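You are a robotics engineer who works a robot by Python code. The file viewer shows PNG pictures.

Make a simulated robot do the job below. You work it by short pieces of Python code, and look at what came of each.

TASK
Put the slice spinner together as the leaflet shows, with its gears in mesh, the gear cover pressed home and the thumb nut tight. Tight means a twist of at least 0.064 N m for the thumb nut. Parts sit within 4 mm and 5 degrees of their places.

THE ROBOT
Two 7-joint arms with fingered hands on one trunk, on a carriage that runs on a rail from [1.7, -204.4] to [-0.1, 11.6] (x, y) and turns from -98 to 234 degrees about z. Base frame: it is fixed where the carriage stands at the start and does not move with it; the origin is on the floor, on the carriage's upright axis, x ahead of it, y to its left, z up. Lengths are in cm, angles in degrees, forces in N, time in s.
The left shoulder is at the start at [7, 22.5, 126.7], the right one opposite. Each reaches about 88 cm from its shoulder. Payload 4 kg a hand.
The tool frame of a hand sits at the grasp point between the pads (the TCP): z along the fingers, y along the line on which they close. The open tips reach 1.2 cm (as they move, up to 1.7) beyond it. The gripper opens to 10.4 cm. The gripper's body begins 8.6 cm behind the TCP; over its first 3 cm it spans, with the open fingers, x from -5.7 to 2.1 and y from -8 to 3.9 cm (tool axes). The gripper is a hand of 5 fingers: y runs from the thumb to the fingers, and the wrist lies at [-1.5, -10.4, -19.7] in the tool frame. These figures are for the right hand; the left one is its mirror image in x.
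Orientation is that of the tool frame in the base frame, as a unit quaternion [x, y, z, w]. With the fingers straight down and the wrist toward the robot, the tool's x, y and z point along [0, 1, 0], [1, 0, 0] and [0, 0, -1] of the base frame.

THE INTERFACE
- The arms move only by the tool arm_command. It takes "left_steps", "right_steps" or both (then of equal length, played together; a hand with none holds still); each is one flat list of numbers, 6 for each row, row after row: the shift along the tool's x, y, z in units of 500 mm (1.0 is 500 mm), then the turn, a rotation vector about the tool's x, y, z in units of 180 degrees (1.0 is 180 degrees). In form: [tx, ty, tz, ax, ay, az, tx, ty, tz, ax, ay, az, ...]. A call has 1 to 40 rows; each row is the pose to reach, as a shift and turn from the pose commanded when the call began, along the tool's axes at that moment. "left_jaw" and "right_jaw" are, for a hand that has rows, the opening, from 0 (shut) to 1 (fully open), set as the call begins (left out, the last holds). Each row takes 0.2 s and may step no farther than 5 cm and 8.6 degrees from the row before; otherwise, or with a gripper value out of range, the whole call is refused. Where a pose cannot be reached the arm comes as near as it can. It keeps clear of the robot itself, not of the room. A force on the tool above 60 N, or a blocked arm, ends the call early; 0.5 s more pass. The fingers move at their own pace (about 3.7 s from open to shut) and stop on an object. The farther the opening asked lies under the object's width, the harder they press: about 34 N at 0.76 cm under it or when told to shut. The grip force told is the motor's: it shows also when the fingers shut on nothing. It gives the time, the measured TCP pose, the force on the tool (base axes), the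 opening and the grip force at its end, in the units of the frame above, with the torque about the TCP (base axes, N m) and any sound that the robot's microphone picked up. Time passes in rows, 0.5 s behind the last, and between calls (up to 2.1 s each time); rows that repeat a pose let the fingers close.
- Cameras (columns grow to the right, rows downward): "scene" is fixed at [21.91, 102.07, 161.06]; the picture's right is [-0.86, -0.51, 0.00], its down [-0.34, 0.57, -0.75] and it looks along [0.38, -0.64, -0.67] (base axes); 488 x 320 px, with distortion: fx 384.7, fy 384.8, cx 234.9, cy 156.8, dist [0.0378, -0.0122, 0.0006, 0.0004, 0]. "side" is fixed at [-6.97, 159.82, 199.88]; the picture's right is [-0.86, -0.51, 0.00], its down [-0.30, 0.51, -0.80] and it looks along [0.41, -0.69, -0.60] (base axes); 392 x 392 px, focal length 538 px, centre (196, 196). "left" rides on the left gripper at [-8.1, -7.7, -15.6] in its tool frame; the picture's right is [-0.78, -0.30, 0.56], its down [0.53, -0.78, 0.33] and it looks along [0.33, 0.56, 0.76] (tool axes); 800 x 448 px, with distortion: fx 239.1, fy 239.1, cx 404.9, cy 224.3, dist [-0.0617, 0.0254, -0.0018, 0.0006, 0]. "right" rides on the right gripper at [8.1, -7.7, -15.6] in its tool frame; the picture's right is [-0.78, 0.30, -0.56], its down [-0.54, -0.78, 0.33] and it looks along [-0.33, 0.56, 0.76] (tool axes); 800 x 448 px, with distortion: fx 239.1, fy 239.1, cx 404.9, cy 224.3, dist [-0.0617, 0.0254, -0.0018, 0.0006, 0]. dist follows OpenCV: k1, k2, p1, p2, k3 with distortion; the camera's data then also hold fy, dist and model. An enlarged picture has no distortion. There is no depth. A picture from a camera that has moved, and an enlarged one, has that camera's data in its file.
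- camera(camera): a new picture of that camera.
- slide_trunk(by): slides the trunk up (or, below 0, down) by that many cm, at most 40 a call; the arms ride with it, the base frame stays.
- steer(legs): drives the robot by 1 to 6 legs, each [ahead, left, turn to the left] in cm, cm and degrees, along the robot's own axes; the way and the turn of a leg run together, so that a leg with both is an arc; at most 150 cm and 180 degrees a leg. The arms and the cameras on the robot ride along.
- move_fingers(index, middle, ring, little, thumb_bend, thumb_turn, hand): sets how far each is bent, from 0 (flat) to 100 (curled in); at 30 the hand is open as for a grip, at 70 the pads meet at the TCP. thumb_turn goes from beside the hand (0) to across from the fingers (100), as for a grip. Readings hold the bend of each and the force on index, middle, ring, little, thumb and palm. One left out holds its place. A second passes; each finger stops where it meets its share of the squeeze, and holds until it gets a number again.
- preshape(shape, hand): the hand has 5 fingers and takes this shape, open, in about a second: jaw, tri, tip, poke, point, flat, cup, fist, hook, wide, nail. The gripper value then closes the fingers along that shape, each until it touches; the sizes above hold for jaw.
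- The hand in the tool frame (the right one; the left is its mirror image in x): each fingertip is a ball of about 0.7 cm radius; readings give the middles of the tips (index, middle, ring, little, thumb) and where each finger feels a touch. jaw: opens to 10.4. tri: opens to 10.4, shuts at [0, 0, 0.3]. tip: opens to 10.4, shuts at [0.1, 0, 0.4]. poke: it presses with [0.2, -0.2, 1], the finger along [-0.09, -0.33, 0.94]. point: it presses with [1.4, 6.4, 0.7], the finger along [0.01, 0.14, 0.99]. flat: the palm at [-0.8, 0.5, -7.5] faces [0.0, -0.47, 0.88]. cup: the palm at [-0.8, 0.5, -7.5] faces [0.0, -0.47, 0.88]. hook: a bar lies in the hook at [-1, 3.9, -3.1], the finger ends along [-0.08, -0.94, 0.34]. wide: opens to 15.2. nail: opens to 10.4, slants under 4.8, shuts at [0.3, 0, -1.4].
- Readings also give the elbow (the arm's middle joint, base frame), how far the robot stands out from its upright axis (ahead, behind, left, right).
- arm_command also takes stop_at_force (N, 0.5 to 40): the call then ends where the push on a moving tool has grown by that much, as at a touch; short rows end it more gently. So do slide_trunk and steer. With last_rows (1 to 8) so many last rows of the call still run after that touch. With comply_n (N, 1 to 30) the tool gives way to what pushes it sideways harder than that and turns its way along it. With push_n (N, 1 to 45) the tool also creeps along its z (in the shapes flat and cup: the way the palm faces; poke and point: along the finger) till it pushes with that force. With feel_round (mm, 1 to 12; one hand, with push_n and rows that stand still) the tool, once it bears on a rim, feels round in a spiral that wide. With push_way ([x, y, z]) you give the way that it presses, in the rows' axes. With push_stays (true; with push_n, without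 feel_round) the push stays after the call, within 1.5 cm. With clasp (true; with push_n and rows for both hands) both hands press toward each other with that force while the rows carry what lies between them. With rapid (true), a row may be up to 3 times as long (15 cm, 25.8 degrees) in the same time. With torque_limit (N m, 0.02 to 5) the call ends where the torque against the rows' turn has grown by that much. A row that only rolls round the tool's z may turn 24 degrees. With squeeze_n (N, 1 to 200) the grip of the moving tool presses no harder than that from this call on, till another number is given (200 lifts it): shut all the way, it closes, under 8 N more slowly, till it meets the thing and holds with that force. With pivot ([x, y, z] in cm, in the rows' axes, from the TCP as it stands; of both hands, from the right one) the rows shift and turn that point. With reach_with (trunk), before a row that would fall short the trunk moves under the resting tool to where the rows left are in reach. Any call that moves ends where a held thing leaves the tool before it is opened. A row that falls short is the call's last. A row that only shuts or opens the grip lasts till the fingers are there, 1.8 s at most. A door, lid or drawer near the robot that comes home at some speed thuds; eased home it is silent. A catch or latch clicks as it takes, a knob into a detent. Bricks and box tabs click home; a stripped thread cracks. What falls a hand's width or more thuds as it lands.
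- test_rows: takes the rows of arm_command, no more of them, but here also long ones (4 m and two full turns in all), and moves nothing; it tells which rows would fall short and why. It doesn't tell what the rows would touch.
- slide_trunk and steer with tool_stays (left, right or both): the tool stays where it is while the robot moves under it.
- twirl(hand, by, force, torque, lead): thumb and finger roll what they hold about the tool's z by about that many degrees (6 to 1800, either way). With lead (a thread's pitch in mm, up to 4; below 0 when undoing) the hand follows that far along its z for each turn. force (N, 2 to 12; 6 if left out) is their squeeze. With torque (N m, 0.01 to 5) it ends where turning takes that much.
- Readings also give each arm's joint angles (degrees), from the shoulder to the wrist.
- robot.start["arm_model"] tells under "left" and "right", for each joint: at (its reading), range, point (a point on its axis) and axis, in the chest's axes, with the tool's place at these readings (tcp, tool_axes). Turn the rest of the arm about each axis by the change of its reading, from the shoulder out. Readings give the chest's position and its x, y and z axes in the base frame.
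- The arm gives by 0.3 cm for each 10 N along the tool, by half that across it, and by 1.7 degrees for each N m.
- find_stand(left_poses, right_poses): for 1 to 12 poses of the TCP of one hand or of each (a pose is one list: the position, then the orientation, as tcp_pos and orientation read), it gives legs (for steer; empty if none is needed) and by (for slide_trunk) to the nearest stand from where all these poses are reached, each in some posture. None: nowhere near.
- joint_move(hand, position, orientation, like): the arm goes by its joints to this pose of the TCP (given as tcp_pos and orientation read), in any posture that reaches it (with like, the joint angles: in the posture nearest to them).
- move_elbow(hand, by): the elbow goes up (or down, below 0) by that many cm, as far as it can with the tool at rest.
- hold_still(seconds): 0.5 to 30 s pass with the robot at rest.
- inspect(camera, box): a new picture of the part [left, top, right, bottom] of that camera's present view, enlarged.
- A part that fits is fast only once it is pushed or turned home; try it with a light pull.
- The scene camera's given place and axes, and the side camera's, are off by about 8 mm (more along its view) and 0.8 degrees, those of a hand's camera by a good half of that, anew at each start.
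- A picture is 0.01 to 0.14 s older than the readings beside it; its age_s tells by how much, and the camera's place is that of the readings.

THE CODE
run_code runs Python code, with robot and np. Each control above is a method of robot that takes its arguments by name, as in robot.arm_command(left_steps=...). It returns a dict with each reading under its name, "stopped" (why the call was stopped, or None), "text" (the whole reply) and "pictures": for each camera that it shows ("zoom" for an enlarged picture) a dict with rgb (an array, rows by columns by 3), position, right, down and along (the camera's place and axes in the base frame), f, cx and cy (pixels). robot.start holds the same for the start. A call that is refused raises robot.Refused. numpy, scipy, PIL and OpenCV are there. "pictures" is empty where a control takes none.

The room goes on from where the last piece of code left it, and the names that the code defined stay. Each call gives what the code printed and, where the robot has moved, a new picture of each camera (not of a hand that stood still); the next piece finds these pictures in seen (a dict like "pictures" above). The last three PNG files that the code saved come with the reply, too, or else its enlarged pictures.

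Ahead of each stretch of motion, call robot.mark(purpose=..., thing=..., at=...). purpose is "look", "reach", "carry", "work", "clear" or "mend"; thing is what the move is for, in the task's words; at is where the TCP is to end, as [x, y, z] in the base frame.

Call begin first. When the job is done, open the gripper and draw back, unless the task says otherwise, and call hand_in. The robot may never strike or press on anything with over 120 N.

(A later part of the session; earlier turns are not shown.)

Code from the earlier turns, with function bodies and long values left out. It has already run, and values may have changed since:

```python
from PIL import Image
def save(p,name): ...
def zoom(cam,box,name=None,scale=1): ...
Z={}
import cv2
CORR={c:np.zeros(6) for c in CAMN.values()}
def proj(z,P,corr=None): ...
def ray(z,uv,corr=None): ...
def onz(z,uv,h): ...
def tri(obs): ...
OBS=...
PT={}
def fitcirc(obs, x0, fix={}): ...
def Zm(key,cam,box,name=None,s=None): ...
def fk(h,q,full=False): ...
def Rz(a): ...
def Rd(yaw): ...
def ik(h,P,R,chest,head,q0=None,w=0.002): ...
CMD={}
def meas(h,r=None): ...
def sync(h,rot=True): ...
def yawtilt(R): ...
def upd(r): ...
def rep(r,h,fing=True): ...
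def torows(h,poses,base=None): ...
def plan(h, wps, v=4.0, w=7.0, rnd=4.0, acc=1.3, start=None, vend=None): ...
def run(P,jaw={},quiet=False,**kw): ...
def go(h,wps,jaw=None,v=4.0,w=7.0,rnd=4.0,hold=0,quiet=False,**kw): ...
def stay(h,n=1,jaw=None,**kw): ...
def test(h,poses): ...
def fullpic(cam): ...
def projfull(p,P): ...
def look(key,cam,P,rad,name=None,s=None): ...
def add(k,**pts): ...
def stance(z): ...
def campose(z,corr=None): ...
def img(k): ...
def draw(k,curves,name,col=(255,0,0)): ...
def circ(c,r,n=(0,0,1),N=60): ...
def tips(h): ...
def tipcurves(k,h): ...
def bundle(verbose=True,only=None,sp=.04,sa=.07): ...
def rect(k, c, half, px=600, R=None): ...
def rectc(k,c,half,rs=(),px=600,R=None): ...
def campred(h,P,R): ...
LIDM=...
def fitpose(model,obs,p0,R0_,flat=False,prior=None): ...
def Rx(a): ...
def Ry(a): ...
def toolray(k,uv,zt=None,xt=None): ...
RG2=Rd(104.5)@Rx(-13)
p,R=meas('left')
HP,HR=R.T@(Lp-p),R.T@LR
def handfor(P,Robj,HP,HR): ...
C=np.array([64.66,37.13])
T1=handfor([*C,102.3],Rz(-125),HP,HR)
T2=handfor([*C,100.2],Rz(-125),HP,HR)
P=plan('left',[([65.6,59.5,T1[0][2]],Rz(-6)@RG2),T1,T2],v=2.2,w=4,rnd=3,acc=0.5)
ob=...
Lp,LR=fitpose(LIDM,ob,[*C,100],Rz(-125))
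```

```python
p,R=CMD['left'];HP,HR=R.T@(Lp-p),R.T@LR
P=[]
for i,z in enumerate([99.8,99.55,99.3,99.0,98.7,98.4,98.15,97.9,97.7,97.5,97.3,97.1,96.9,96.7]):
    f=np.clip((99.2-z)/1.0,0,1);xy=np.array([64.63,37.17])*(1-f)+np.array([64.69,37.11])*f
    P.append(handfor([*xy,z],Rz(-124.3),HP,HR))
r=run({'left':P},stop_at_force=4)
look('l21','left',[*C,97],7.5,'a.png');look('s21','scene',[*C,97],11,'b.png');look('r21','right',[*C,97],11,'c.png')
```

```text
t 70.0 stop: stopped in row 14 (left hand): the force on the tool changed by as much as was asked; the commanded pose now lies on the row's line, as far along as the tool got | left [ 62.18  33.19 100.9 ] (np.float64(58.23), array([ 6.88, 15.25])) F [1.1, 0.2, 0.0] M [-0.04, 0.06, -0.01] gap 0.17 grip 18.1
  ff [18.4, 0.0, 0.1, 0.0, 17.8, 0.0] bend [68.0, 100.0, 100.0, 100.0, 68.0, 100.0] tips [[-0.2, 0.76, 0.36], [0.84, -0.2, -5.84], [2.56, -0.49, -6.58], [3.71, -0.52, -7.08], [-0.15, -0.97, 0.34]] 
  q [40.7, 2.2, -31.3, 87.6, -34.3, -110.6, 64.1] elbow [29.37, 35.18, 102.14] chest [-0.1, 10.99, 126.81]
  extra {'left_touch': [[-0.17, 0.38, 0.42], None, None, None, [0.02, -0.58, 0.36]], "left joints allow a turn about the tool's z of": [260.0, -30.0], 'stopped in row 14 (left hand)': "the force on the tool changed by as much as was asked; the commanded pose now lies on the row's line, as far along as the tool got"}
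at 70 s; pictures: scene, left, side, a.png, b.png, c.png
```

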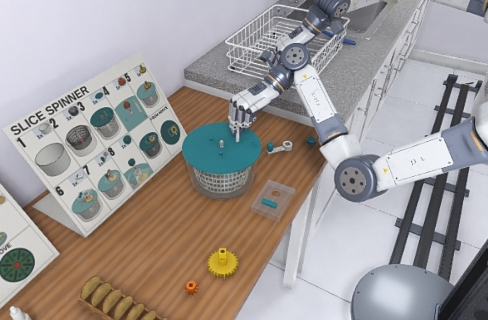

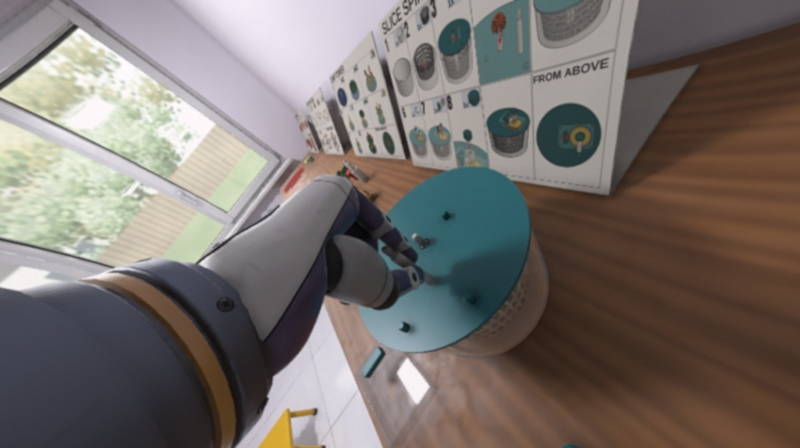

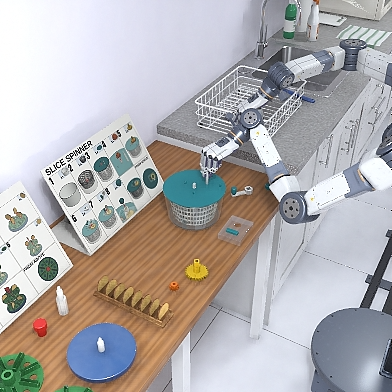

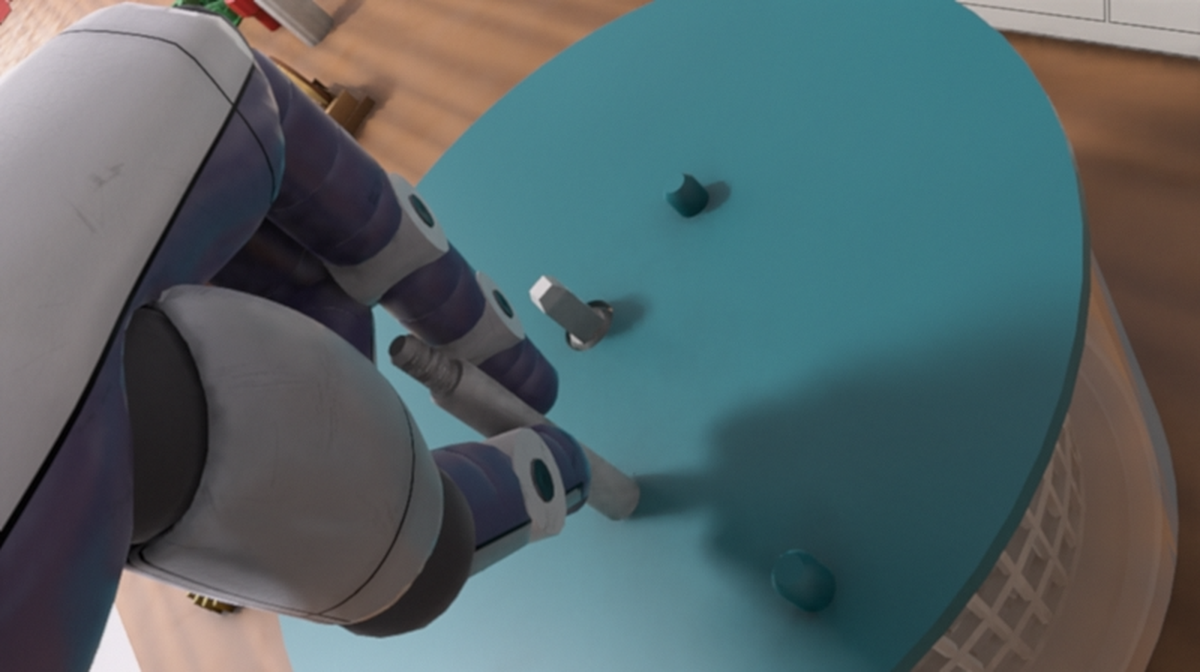

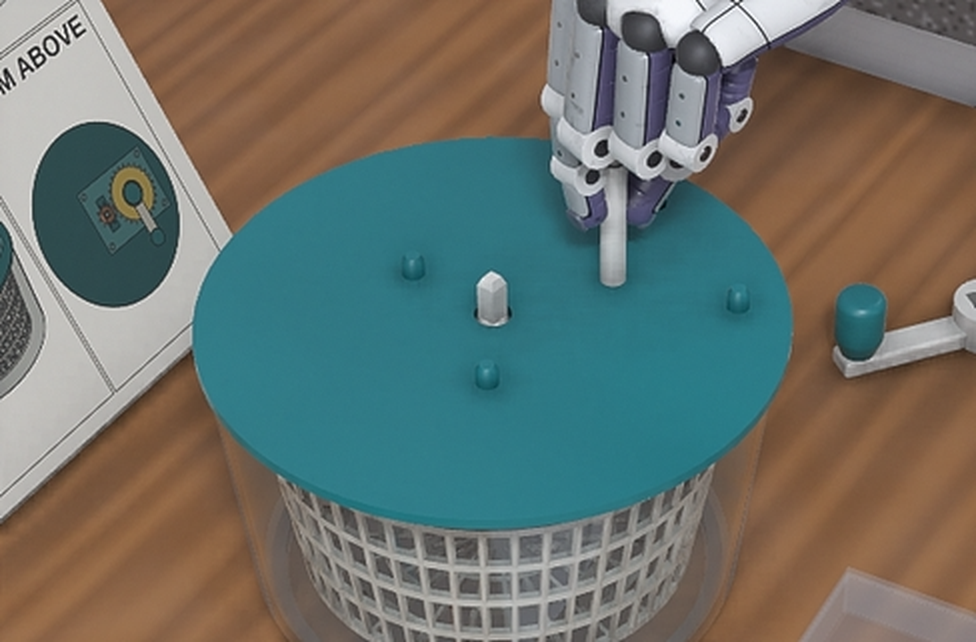

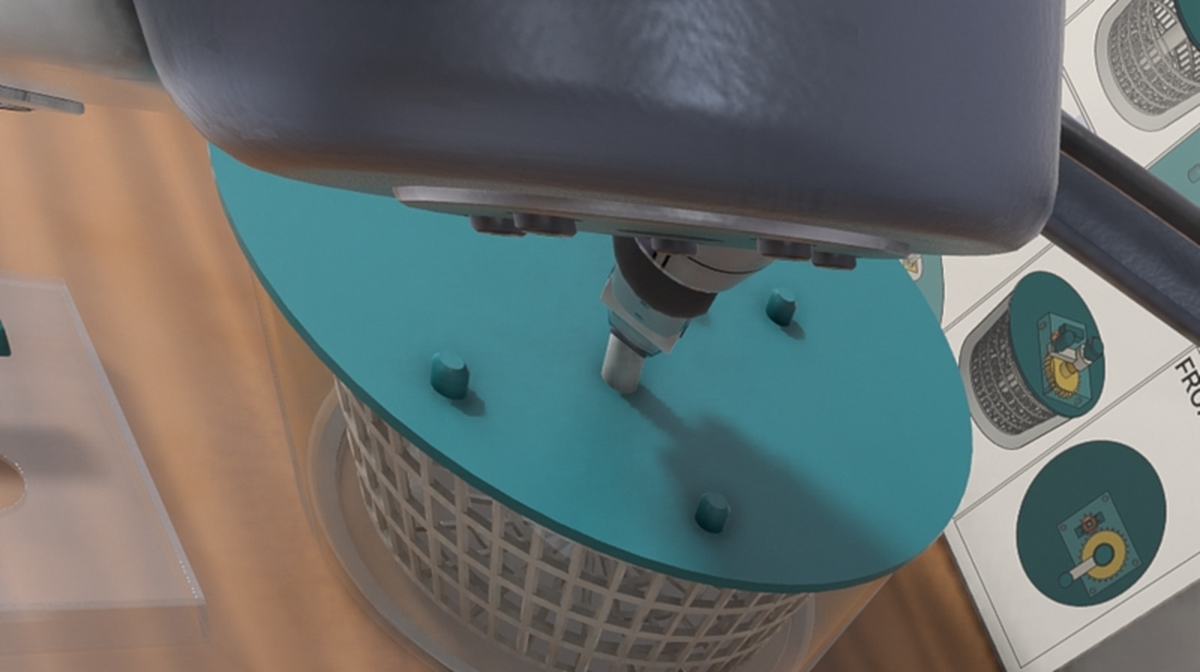

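```python
ob={'l21':{'a':(788,574),'d':(675,183),'post_top':(399,348)},'s21':{'b':(738,291),'c':(486,366),'d':(412,259)},'r21':{'b':(450,360),'a':(714,498),'d':(784,294)}}
Lp,LR=fitpose(LIDM,ob,[*C,97],Rz(-125))
def sq(c,w,yaw,R=np.eye(3)):
    return np.array([np.array(c)+R@Rz(yaw)@np.array([a,b,0])*w/2 for a,b in [(1,1),(-1,1),(-1,-1),(1,-1),(1,1)]])
def teeth(c,n,ph,r0,r1,h0,h1,R=np.eye(3)):
    out=[]
    for i in range(n):
        d=Rz(ph+360/n*i)[:,0];e=np.array([0,0,1.]);out.append([np.array(c)+R@v for v in (d*r0+e*h1,d*r1+e*h1,d*r1+e*h0)])
    return out
def pinion(c,yaw,R=np.eye(3)):
    c=np.array(c,float);e=R[:,2]
    return [circ(c,0.96,e),sq(c,0.76,yaw,R)]+teeth(c,10,yaw,0.96,1.5,-1.7,-0.8,R)
pc=PT['pinion_top'];print(pc)
def crop(k,curves,P,rad,px=600):
    z=Z[k];u=proj(k,P)/z['s'];c,R=campose(z);h=rad*z['f']/((np.array(P)-c)@R[:,2]);sc=px/(2*h)
    M=np.array([[sc,0,(-(u[0]-h)+.5)*sc-.5],[0,sc,(-(u[1]-h)+.5)*sc-.5]]);im=cv2.warpAffine(z['rgb'],M,(px,px),flags=cv2.INTER_CUBIC)
    for cu in curves:
        uv=(np.atleast_2d(proj(k,np.array(cu)))/z['s']-(u-h))*sc-.5
        if len(uv)==1: cv2.circle(im,tuple(int(x) for x in np.round(uv[0]*16)),32,(0,0,255),-1,cv2.LINE_AA,4)
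        else: cv2.polylines(im,[np.round(uv*16).astype(np.int32)],False,(0,0,255),1,cv2.LINE_AA,4)
    return im
def crops(keys,curves,P,rad,name,px=560): Image.fromarray(np.hstack([crop(k,curves,P,rad,px) for k in keys])).save(name)
crops(['s_gears','l2_gears','r2_lid'],pinion(pc,28.5),pc-[0,0,.8],2.2,'a.png')
look('l21b','left',[*C,98],1.6,'b.png');look('s21b','scene',[*C,98],3,'c.png')
```

```text
pos [64.66 37.06 97.28] yaw -124.71 normal lean [-0.16 -0.23] res [-2.3 -5.2 -1.5 -1.2  0.1 -2.1  0.7  0.4  0.9 -1.1  2.  -2.8 -3.2  2.7 -3.4  5.4 -0.9  3.8]
[52.41 69.25 87.6 ]
at 70 s; pictures: a.png, b.png, c.png
```

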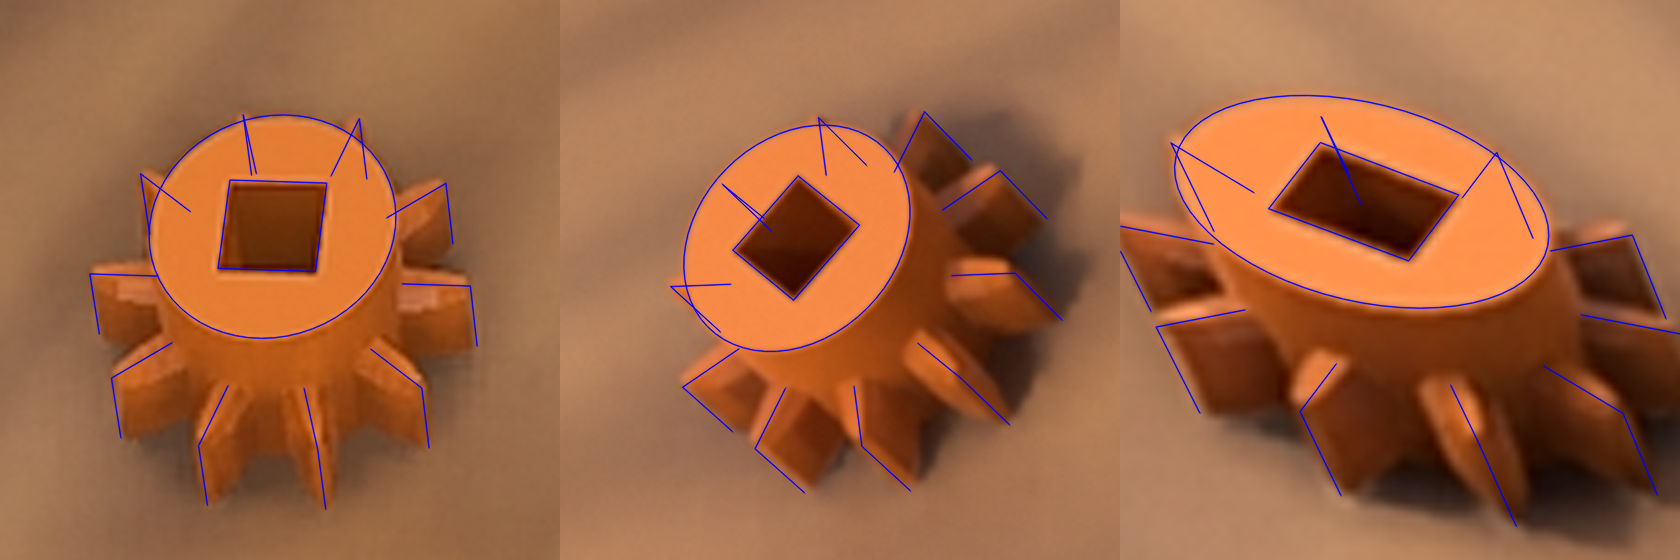

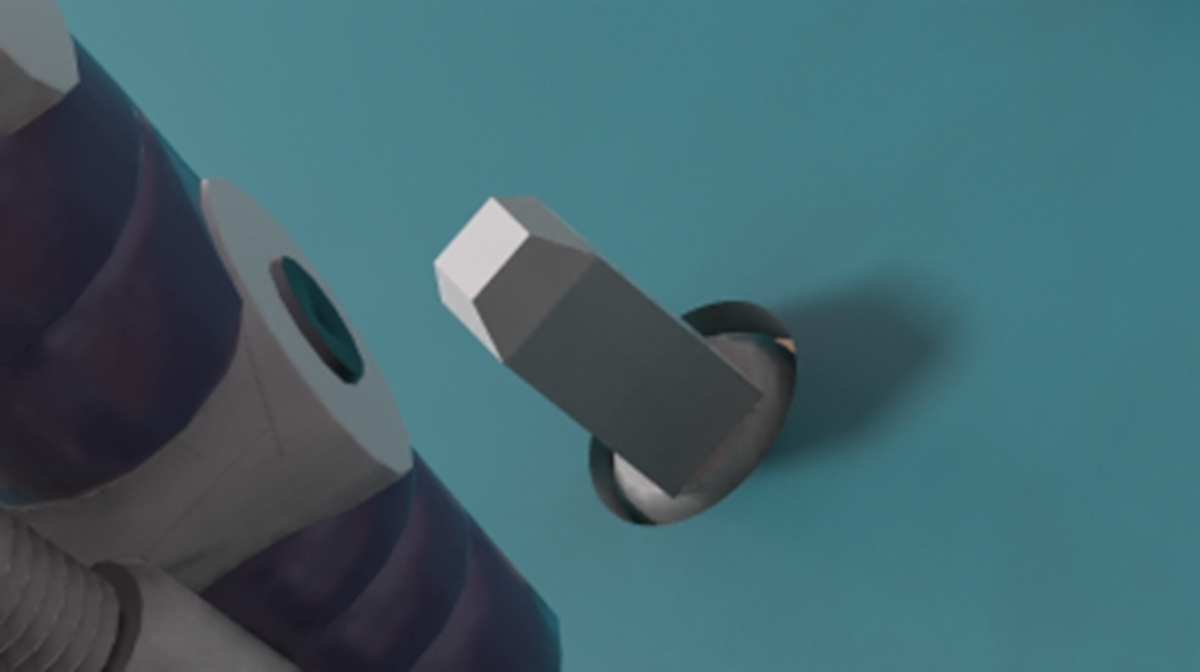

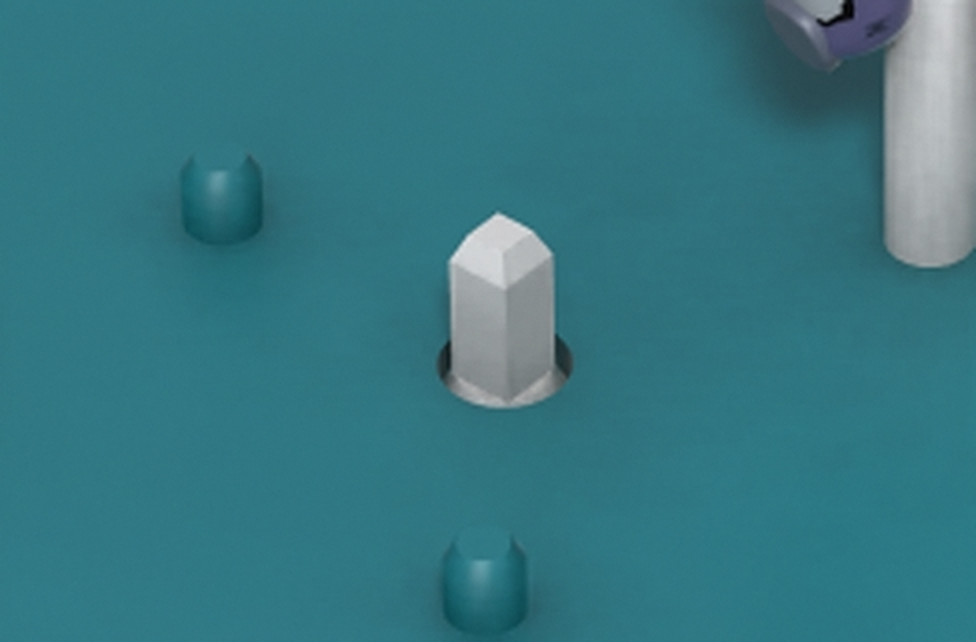

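```python
p,R=meas('left')
z=look('s21c','scene',p,2.5,'a.png');z['tool']=(p,R)
e=onz('l21b',[(503,364),(597,254)],98.65);f=onz('l21b',[(674,498),(763,394)],97.15);t=onz('l21b',[(434,265),(492,197),(530,234),(473,302)],99.02)
for a in (e,f): d=a[1]-a[0];print(a,np.degrees(np.arctan2(d[1],d[0])),np.linalg.norm(d))
print(t,t.mean(0),tri({'l21b':(482,249),'s21b':(501,232)}))
T=tips('left')
crops(['s21c'],[circ(T[0],0.65,T[0]-campose(z)[0]),circ(T[4],0.65,T[4]-campose(z)[0])]+[[p+R@np.array([0,-2,zz]),p+R@np.array([0,2,zz])] for zz in (0.4,1.0,1.2)],p,2.4,'b.png',px=900)
```

```text
[[64.19 36.78 98.65]
 [64.9  36.68 98.65]] -7.561180363696997 0.711990901580225
[[64.2  36.89 97.15]
 [64.9  36.8  97.15]] -7.528664658436745 0.6998191233782436
[[64.39 37.22 99.02]
 [64.83 37.16 99.02]
 [64.77 36.73 99.02]
 [64.34 36.79 99.02]] [64.58 36.97 99.02] [64.63 37.08 98.97]
at 70 s; pictures: a.png, b.png
```

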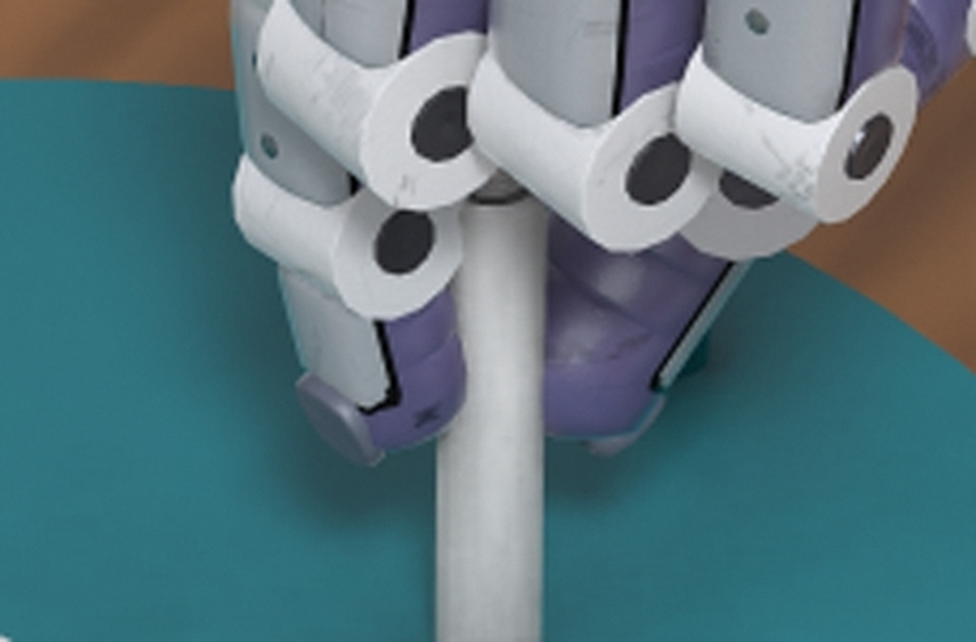

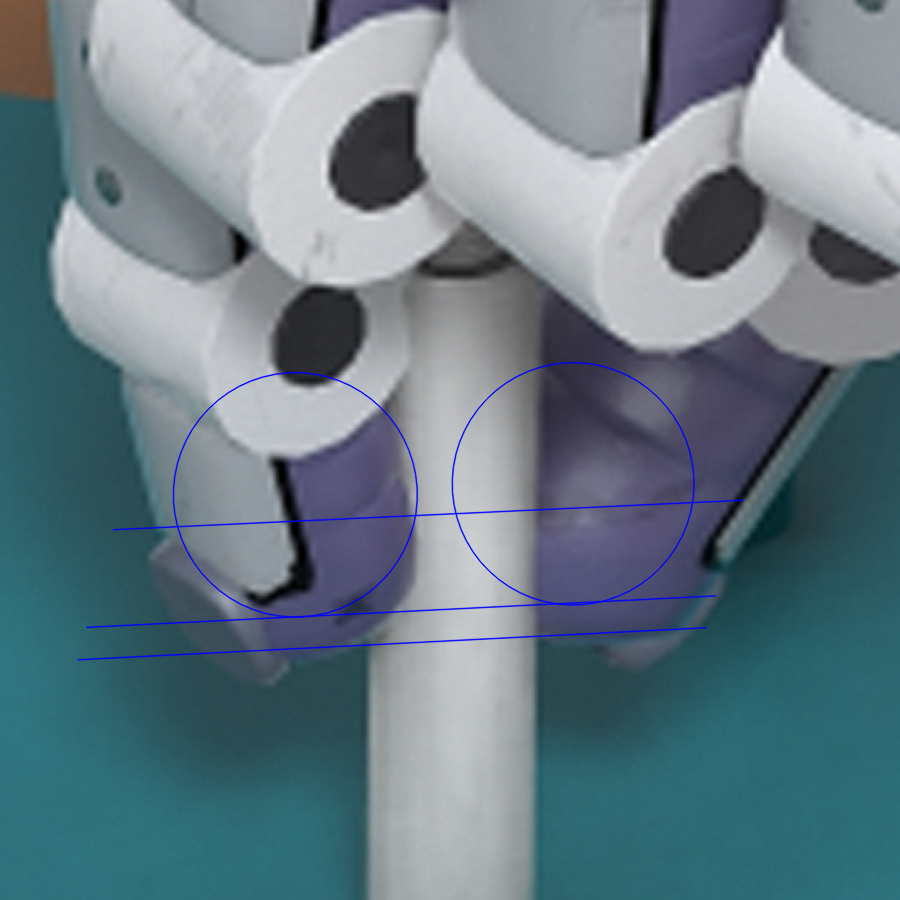

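```python
def nowpose(h):
    z=robot.camera(camera=h)['pictures'][h];z0=robot.start['pictures'][h]
    Rc=np.array([z['right'],z['down'],z['along']]).T;U,_,Vt=np.linalg.svd(Rc);Rc=U@Vt
    R=Rc@CAMT[h][1].T;return z['position']-R@CAMT[h][0],R
CAMT={}
for h,ks in (('left',['l8','l10','l11','l14','l17']),('right',['r3_hand','r4_hand','r7'])):
    a=[Z[k]['tool'][1].T@(Z[k]['position']-Z[k]['tool'][0]) for k in ks];b=[Z[k]['tool'][1].T@np.array([Z[k]['right'],Z[k]['down'],Z[k]['along']]).T for k in ks]
    print(np.array(a));U,_,Vt=np.linalg.svd(np.mean(b,0));CAMT[h]=(np.median(a,0),U@Vt)
print(nowpose('left')[0],CMD['left'][0],list(robot.camera(camera='left').keys()))
CMD['left']=(nowpose('left')[0],CMD['left'][1])
c,Rc=CMD['left']
robot.mark(purpose='clear',thing='lid',at=list(c+[0,0,6]))
P=[CMD['left']]*3+plan('left',[(c+[-0.3,0.2,6.3],Rc),([53.5,62,103],Rd(48)),([52.41,69.25,96],Rd(46.5)),([52.41,69.25,90.5],Rd(46.5))],v=3.5,rnd=2.8)
k=next(i for i,(p_,_) in enumerate(P) if p_[2]>c[2]+5);print(len(P),k)
test('left',P)
```

```text
[[ -8.1   -7.54 -15.64]
 [ -8.05  -7.75 -15.51]
 [ -8.14  -7.82 -15.77]
 [ -8.25  -7.75 -15.64]
 [ -8.16  -7.75 -15.46]]
[[  7.93  -7.94 -15.44]
 [  8.01  -7.81 -15.34]
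 [  8.14  -7.82 -15.43]]
[ 62.1   33.13 100.71] [ 62.18  33.19 100.9 ] ['stopped', 'text', 'taken', 'pictures']
21 5
every row is in reach
left fingertips at the last pose, as now bent (base frame): [[53.2, 69.7, 90.3], [51.7, 69.7, 96.5], [50.4, 70.6, 97.3], [49.5, 71.4, 97.8], [51.9, 68.5, 90.4]]
at 70 s; pictures: scene, side
```

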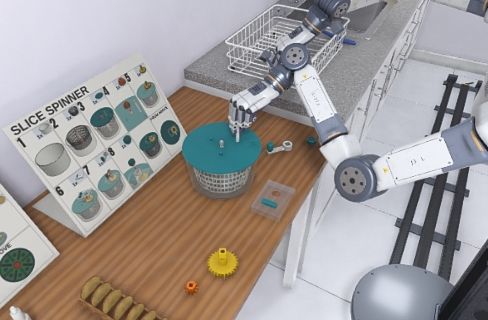

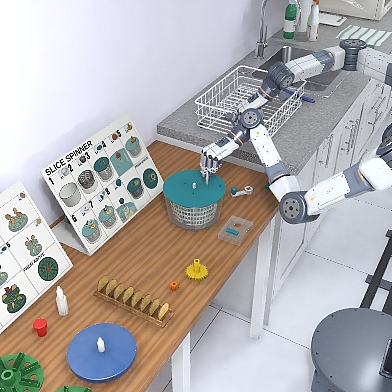

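```python
P=[CMD['left']]*3+plan('left',[(c+[0,0,5.5],Rc)],v=3)
r=run({'left':P},{'left':0.33})
robot.mark(purpose='reach',thing='small gear',at=[52.41,69.25,87.7])
r=go('left',[([54,60,104],Rd(48)),([52.41,69.25,97],Rd(46.5)),([52.41,69.25,90.3],Rd(46.5))],v=4,rnd=5)
look('l22','left',[52.41,69.25,88.5],4,'a.png');look('s22','scene',[52.41,69.25,89],4,'b.png');look('r22','right',[*C,99],7,'c.png')
```

```text
t 73.0 stop: None | left [ 62.15  33.   106.38] (np.float64(58.25), array([ 6.99, 15.22])) F [0.4, -0.1, 0.5] M [-0.01, 0.01, -0.02] gap 3.53 grip 0.1
  ff [0.0, 0.0, 0.0, 0.1, 0.1, 0.1] bend [56.0, 93.0, 95.0, 96.0, 56.0, 100.0] tips [[0.01, 2.47, 0.39], [0.77, -0.31, -4.64], [2.51, -0.73, -5.43], [3.65, -0.79, -6.21], [-0.04, -2.6, 0.36]] 
  q [45.8, 1.4, -30.2, 89.7, -34.7, -115.5, 58.6] elbow [31.1, 35.08, 104.33] chest [-0.08, 10.99, 126.82]
  extra {"left joints allow a turn about the tool's z of": [260.0, -20.0]}
t 76.5 stop: None | left [52.59 69.22 90.4 ] (np.float64(46.46), array([-0.15, -0.06])) F [-0.1, 0.5, -0.2] M [0.01, 0.0, -0.01] gap 3.53 grip 0.1
  ff [0.1, 0.0, 0.1, 0.1, 0.1, 0.1] bend [56.0, 93.0, 95.0, 96.0, 56.0, 100.0] tips [[0.01, 2.47, 0.39], [0.77, -0.31, -4.64], [2.51, -0.73, -5.43], [3.65, -0.79, -6.21], [-0.04, -2.6, 0.36]] 
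  q [18.9, 29.1, 16.3, 86.4, 6.7, -79.2, 24.3] elbow [16.57, 51.41, 99.53] chest [-0.18, 11.06, 126.62]
  extra {"left joints allow a turn about the tool's z of": [110.0, -110.0]}
at 77 s; pictures: scene, left, side, a.png, b.png, c.png
```

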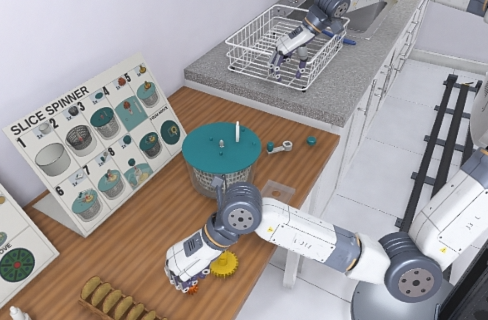

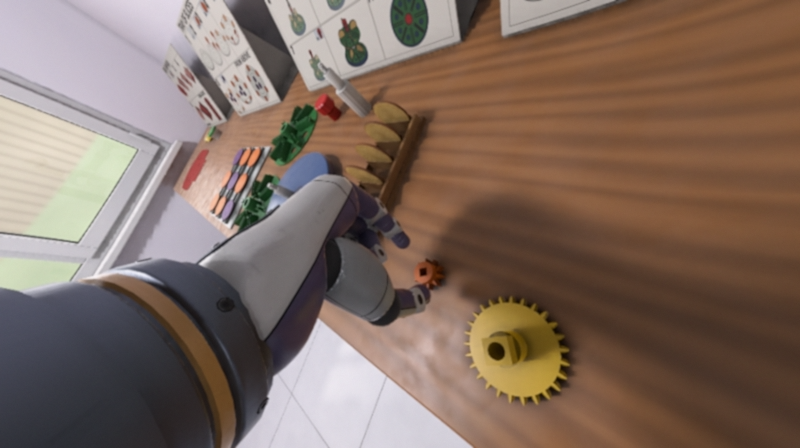

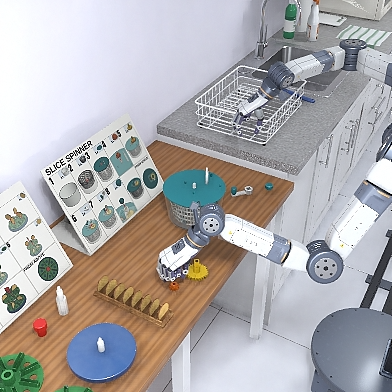

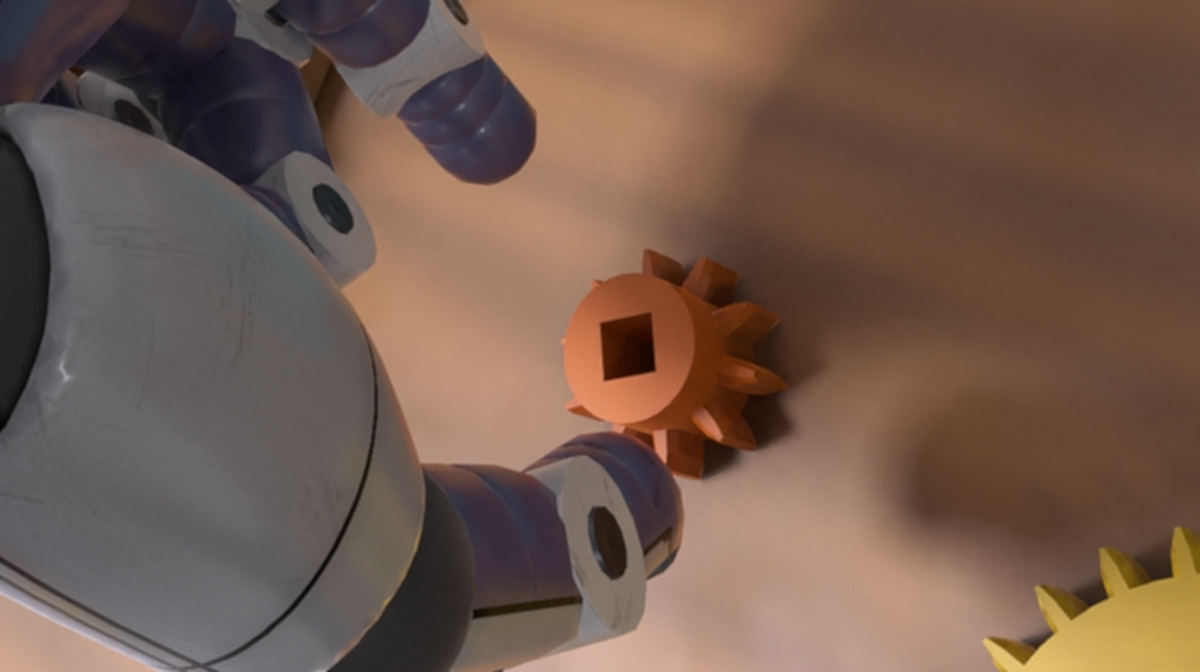

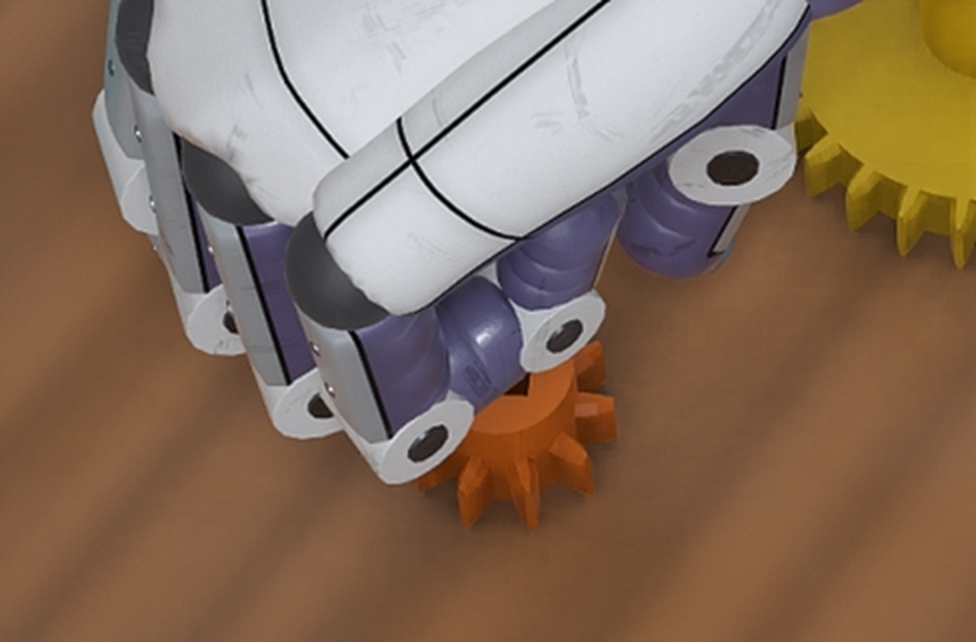

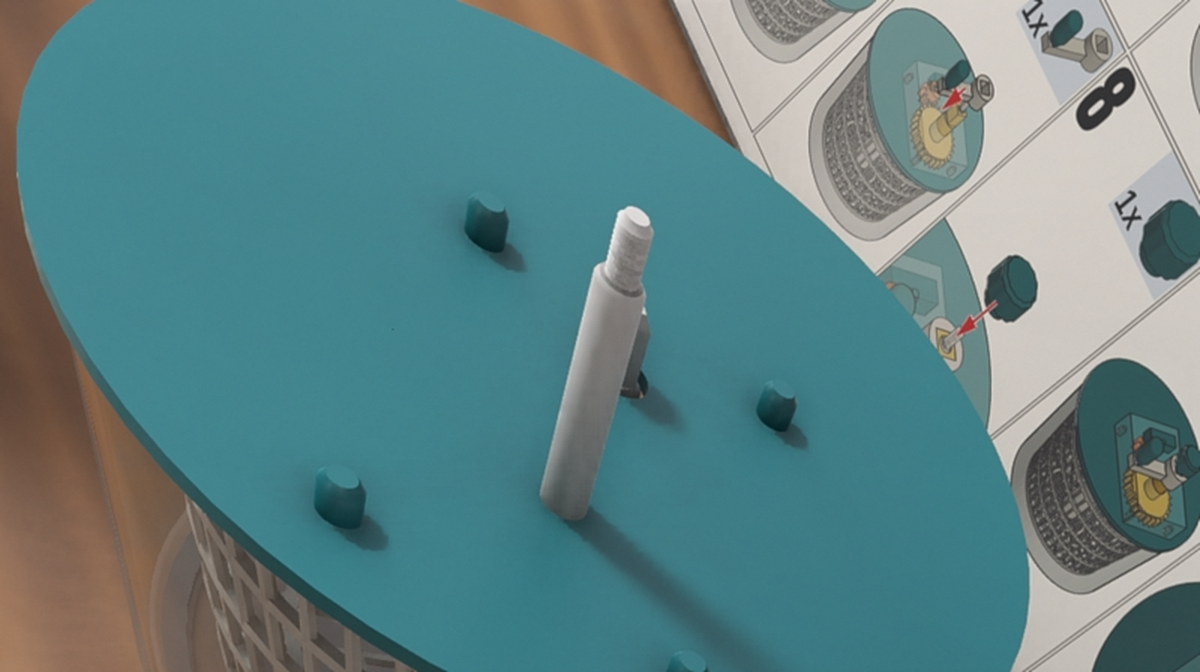

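```python
CAMT['left']=(np.array([-8.12,-7.72,-15.58]),CAMT['left'][1]);CAMT['right']=(np.array([8.12,-7.72,-15.58]),CAMT['right'][1])
look('l22g','left',[49.86,60.77,88],4.5,'a.png');look('s22l','scene',[62.8,34.5,99.5],6.3,'b.png');look('r22l','right',[62.3,33.8,99],7,'c.png');look('d22l','side',[62.8,34.5,99.5],7)
pn,Rn=nowpose('left');print(pn,yawtilt(Rn),CMD['left'][0])
s_=onz('l22',[(600,323),(651,312),(656,371),(604,381)],87.6);print(s_,s_.mean(0),'rel',s_.mean(0)-pn,[np.degrees(np.arctan2(*(s_[(i+1)%4]-s_[i])[1::-1]))%90 for i in range(4)])
print(fitcirc({'l22':[(564,350),(695,345),(632,273),(628,423),(583,297),(676,399)]},[52.4,69.2,87.6,1],{2:87.6}))
```

```text
[52.4  69.2  90.34] (np.float64(46.39), array([-0.15, -0.05])) [52.41 69.25 90.3 ]
[[52.4  69.83 87.6 ]
 [52.77 69.17 87.6 ]
 [52.11 68.8  87.6 ]
 [51.74 69.47 87.6 ]] [52.25 69.32 87.6 ] rel [-0.15  0.12 -2.74] [np.float64(29.222548171890608), np.float64(28.960816317760816), np.float64(29.04171751132762), np.float64(28.80857857129407)]
(array([52.25, 69.31, 87.6 ,  0.97]), np.float64(0.017))
at 77 s; pictures: a.png, b.png, c.png
```

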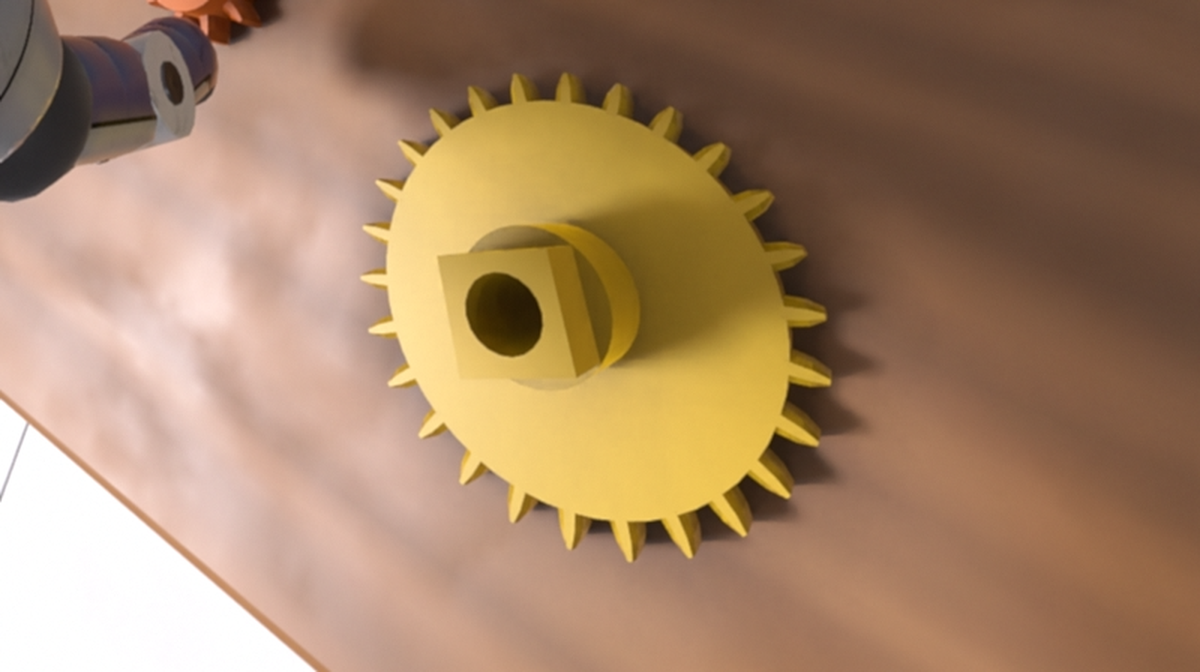

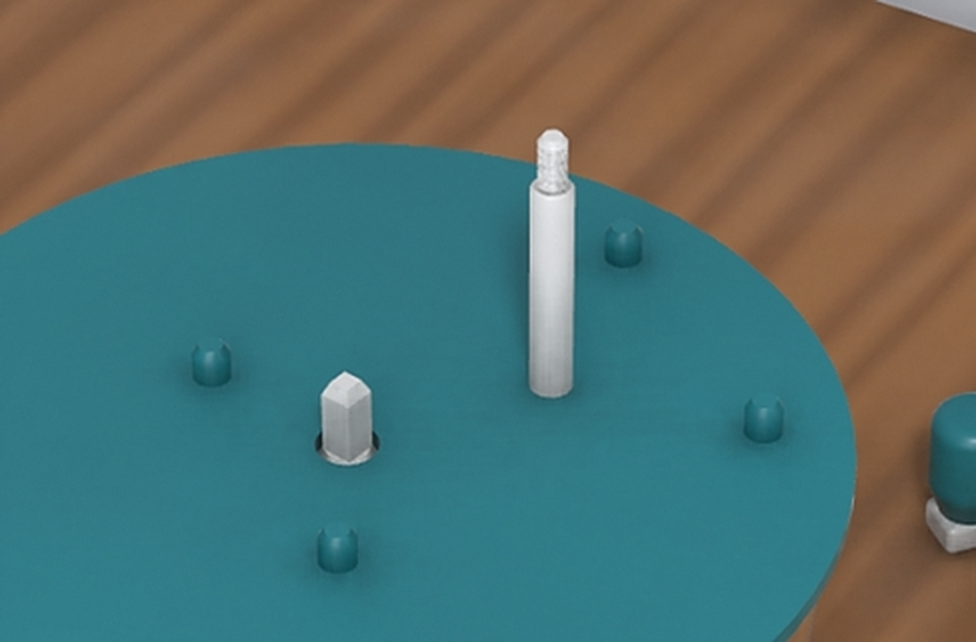

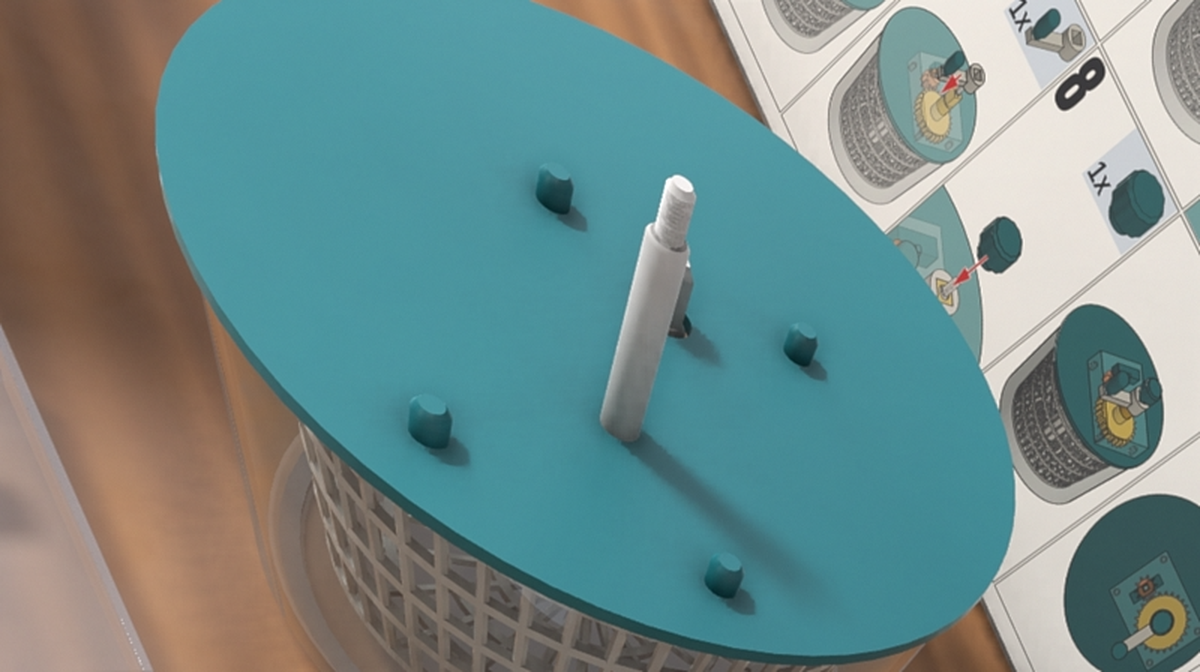

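```python
add('l22',pinion_top=(628,347));add('l22g',gear_top=(504,314))
add('r22l',La=(726,561),Lb=(429,403),Lc=(554,171),Ld=(803,330),Lpt=(680,184));add('s22l',La=(624,228),Lb=(764,402),Lc=(337,532),Ld=(210,345),Lpt=(553,135))
bundle(only=['gear_top','pinion_top','La','Lb','Lc','Ld','Lpt','crank_hole','nut_top'],sp=0.08,sa=0.1)
def truetool(k):
    z=Z[k];h=z['cam'];c,R=campose(z);cc=CORR[h]
    Rn=R@cv2.Rodrigues(np.radians(cc[3:]))[0].T;pn=c-Rn@cc[:3]
    Rt=Rn@CAMT[h][1].T;return pn-Rt@CAMT[h][0],Rt
pt,Rt=truetool('l22');print(pt,yawtilt(Rt),'rel',PT['pinion_top']-pt)
Lp,LR=fitpose(LIDM,{k:{m:OBS[n][k] for n,m in dict(La='a',Lb='b',Lc='c',Ld='d',Lpt='post_top').items()} for k in ('r22l','s22l')},Lp,LR)
print('shaft top on z=99',onz('s22l',(345,381),99.0))
gc=PT['gear_top']
def gear(c,yaw,R=np.eye(3),ph=0):
    c=np.array(c,float);e=R[:,2]
    return [circ(c,0.48,e),sq(c,1.45,yaw,R),sq(c-1.6*e,1.45,yaw,R),circ(c-1.6*e,1.04,e),circ(c-4.05*e,1.04,e),circ(c-4.05*e,2.98,e)]+teeth(c,26,yaw+ph,2.98,3.5,-5,-4.05,R)
crops(['l22g','s_gears','l2_gears'],gear(gc,30.5),gc-[0,0,3],4.2,'a.png',px=620)
```

```text
cost 89.00018764125737 224
right [ 0.17  0.1  -0.61 -0.27  0.04  0.34] [0.07 0.08 0.08 0.1  0.09 0.08]
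left [-0.14  0.18 -0.56 -0.06 -0.05 -0.48] [0.08 0.08 0.07 0.1  0.1  0.09]
scene [-0.64 -0.39  0.55  0.46  0.14 -0.09] [0.17 0.18 0.13 0.09 0.09 0.08]
side [ 0.58 -0.04 -0.28 -0.2   0.2  -0.13] [0.3  0.3  0.25 0.1  0.1  0.1 ]
left [ 24.18  56.14 129.38] [-0.01  0.04  0.05 -0.09 -0.05  0.02]
left [ 24.19  56.12 129.38] [-0.02 -0.    0.08 -0.05 -0.07  0.  ]
left [ 24.25  55.99 129.22] [-0.05 -0.04 -0.03  0.01 -0.   -0.03]
left [ 31.84  40.33 129.22] [ 0.01 -0.02 -0.03  0.12  0.06 -0.02]
left [ 53.    58.02 105.93] [ 0.07 -0.06 -0.04  0.03  0.02 -0.02]
left [ 73.91  51.44 111.25] [ 0.    0.11 -0.04 -0.03  0.03 -0.01]
right [ 33.86  31.26 134.37] [-0.02  0.01 -0.   -0.01 -0.04  0.01]
right [ 36.87  14.32 134.35] [ 0.05  0.02  0.08 -0.04 -0.04 -0.04]
right [ 48.62   9.19 120.51] [ 0.11 -0.05 -0.06 -0.04  0.11 -0.01]
right [ 48.83   9.14 120.59] [-0.01  0.01 -0.03  0.   -0.    0.01]
right [ 54.13  40.18 115.46] [-0.    0.09 -0.01 -0.05  0.04  0.04]
right [ 62.82  19.74 116.02] [-0.11 -0.08  0.01  0.11 -0.05  0.04]
cov_a [52.41 33.12 87.95] [0.05 0.05 0.07] [2.6 0.3 2.2 0.9 0.6 0.4 0.7 3.4] 
crank_hole [54.54 16.12 87.47] [0.06 0.06 0.07] [0.6 0.9 0.8 0.9 2.8 0.4] 
gear_top [49.84 60.75 90.91] [0.05 0.05 0.07] [0.3 0.7 0.1 0.6 0.2 0.7 0.2] 
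pinion_top [52.39 69.23 87.6 ] [0.05 0.05 0.08] [0.8 0.1 1.2 0.1 0.2 0.2 0.2] 
nut_top [49.07 10.54 87.79] [0.06 0.08 0.09] [0.7 0.5 2.3] 
sh2 [64.59 37.17 99.02] [0.05 0.05 0.06] [1.1 4.1 0.1] 
La [62.95 28.85 98.14] [0.06 0.09 0.09] [0.3 0.5] 
Lb [57.65 32.47 98.15] [0.06 0.09 0.09] [0.3 0.6] 
Lc [62.92 40.27 98.13] [0.06 0.09 0.1 ] [0.1 0.2] 
Ld [68.24 36.64 98.15] [0.07 0.09 0.09] [0.4 0.6] 
Lpt [ 62.13  33.3  103.63] [0.06 0.09 0.09] [0.1 0.1] 
[52.5  69.13 90.35] (np.float64(46.37), array([-0.12, -0.06])) rel [-0.1   0.09 -2.75]
pos [64.67 37.12 97.36] yaw -124.16 normal lean [ 0.06 -0.08] res [-0.5 -0.6  0.2  0.3  1.3 -0.3 -0.2 -0.4 -1.1  0.4 -0.6 -0.3 -0.1 -1.4  0.7 -2.7  1.3  0.6 -1.4  3.3]
shaft top on z=99 [64.69 37.11 99.  ]
at 77 s; pictures: a.png
```

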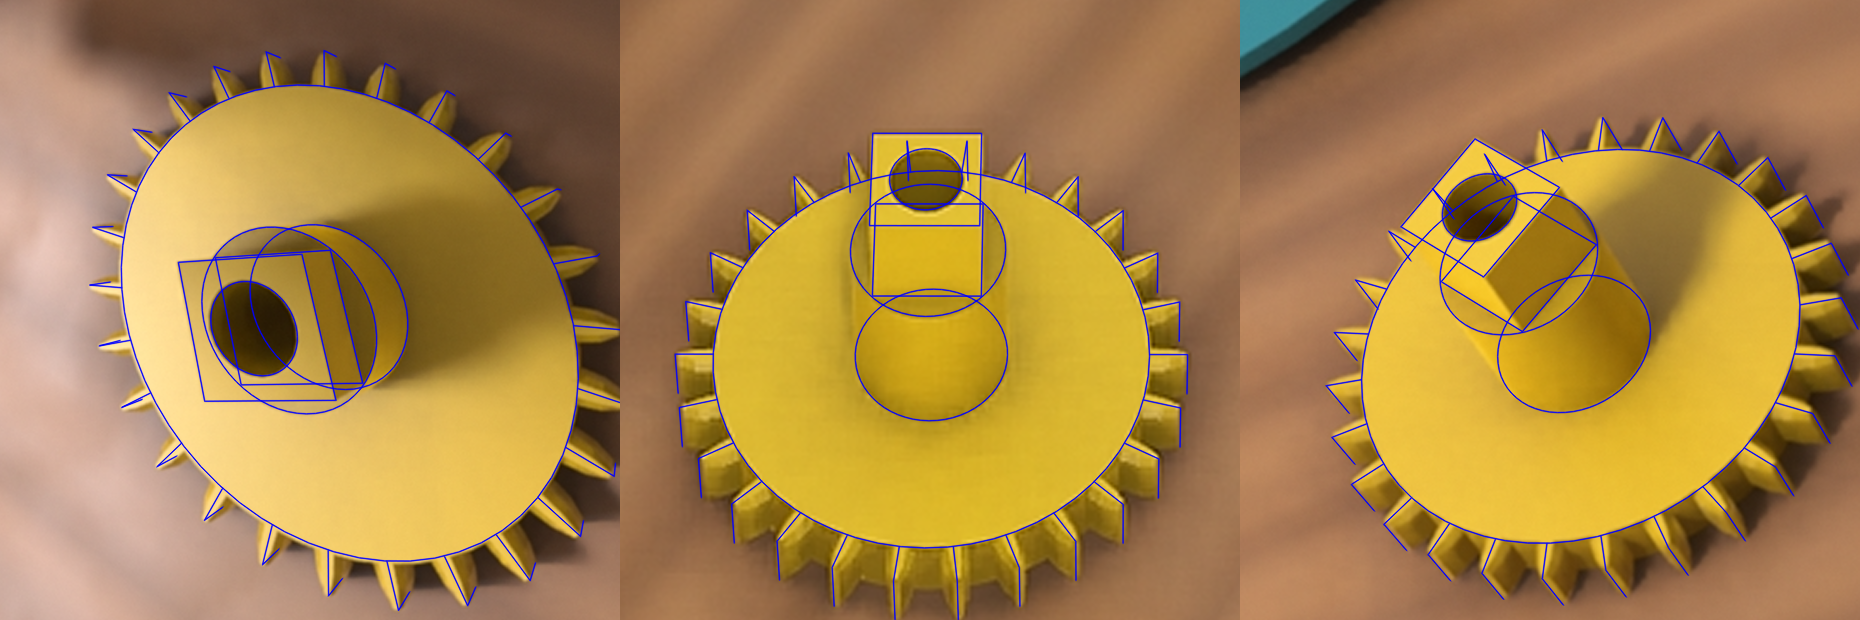

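```python
CMD['left']=(pt.copy(),CMD['left'][1])
Gp=np.array([52.39,69.23,87.68])
r=go('left',[(Gp,Rd(47))],jaw=0.28,v=0.6,stop_at_force=4)
r=stay('left',3,jaw=0.0,squeeze_n=10)
look('l23','left',Gp,3,'a.png');look('s23','scene',Gp,4,'b.png')
```

```text
t 78.5 stop: None | left [52.42 69.31 87.83] (np.float64(46.67), array([-0.06,  0.15])) F [-1.4, -1.2, 0.4] M [0.0, 0.01, 0.01] gap 2.89 grip 0.0
  ff [0.1, 0.0, 0.1, 0.0, 0.0, 0.0] bend [58.0, 93.0, 95.0, 96.0, 59.0, 100.0] tips [[0.0, 2.2, 0.39], [0.92, -0.43, -4.69], [2.51, -0.73, -5.43], [3.61, -0.79, -6.16], [0.0, -2.27, 0.32]] 
  q [17.6, 28.1, 16.2, 83.8, 5.8, -75.3, 24.9] elbow [15.89, 50.89, 98.91] chest [-0.18, 11.07, 126.61]
  extra {"left joints allow a turn about the tool's z of": [110.0, -110.0]}
t 80.4 stop: None | left [52.43 69.29 87.87] (np.float64(46.67), array([-0.06,  0.15])) F [0.3, -1.0, 0.1] M [-0.02, 0.0, 0.02] gap 1.34 grip 10.0
  ff [10.1, 0.1, 0.0, 0.0, 10.1, 0.0] bend [64.0, 98.0, 100.0, 100.0, 65.0, 100.0] tips [[-0.01, 1.31, 0.4], [0.76, -0.3, -5.57], [2.46, -0.7, -6.28], [3.61, -0.71, -6.86], [0.01, -1.54, 0.36]] 
  q [17.7, 28.1, 16.2, 83.9, 5.8, -75.3, 24.9] elbow [15.89, 50.89, 98.91] chest [-0.19, 11.06, 126.62]
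  extra {'left_mean force': [-0.12, -0.17, 0.29], 'left_touch': [[-0.03, 0.96, 0.56], None, None, None, [0.13, -1.08, 0.24]], 'right_mean force': [-0.09, -0.02, 0.03], "left joints allow a turn about the tool's z of": [110.0, -110.0]}
at 80 s; pictures: scene, left, side, a.png, b.png
```

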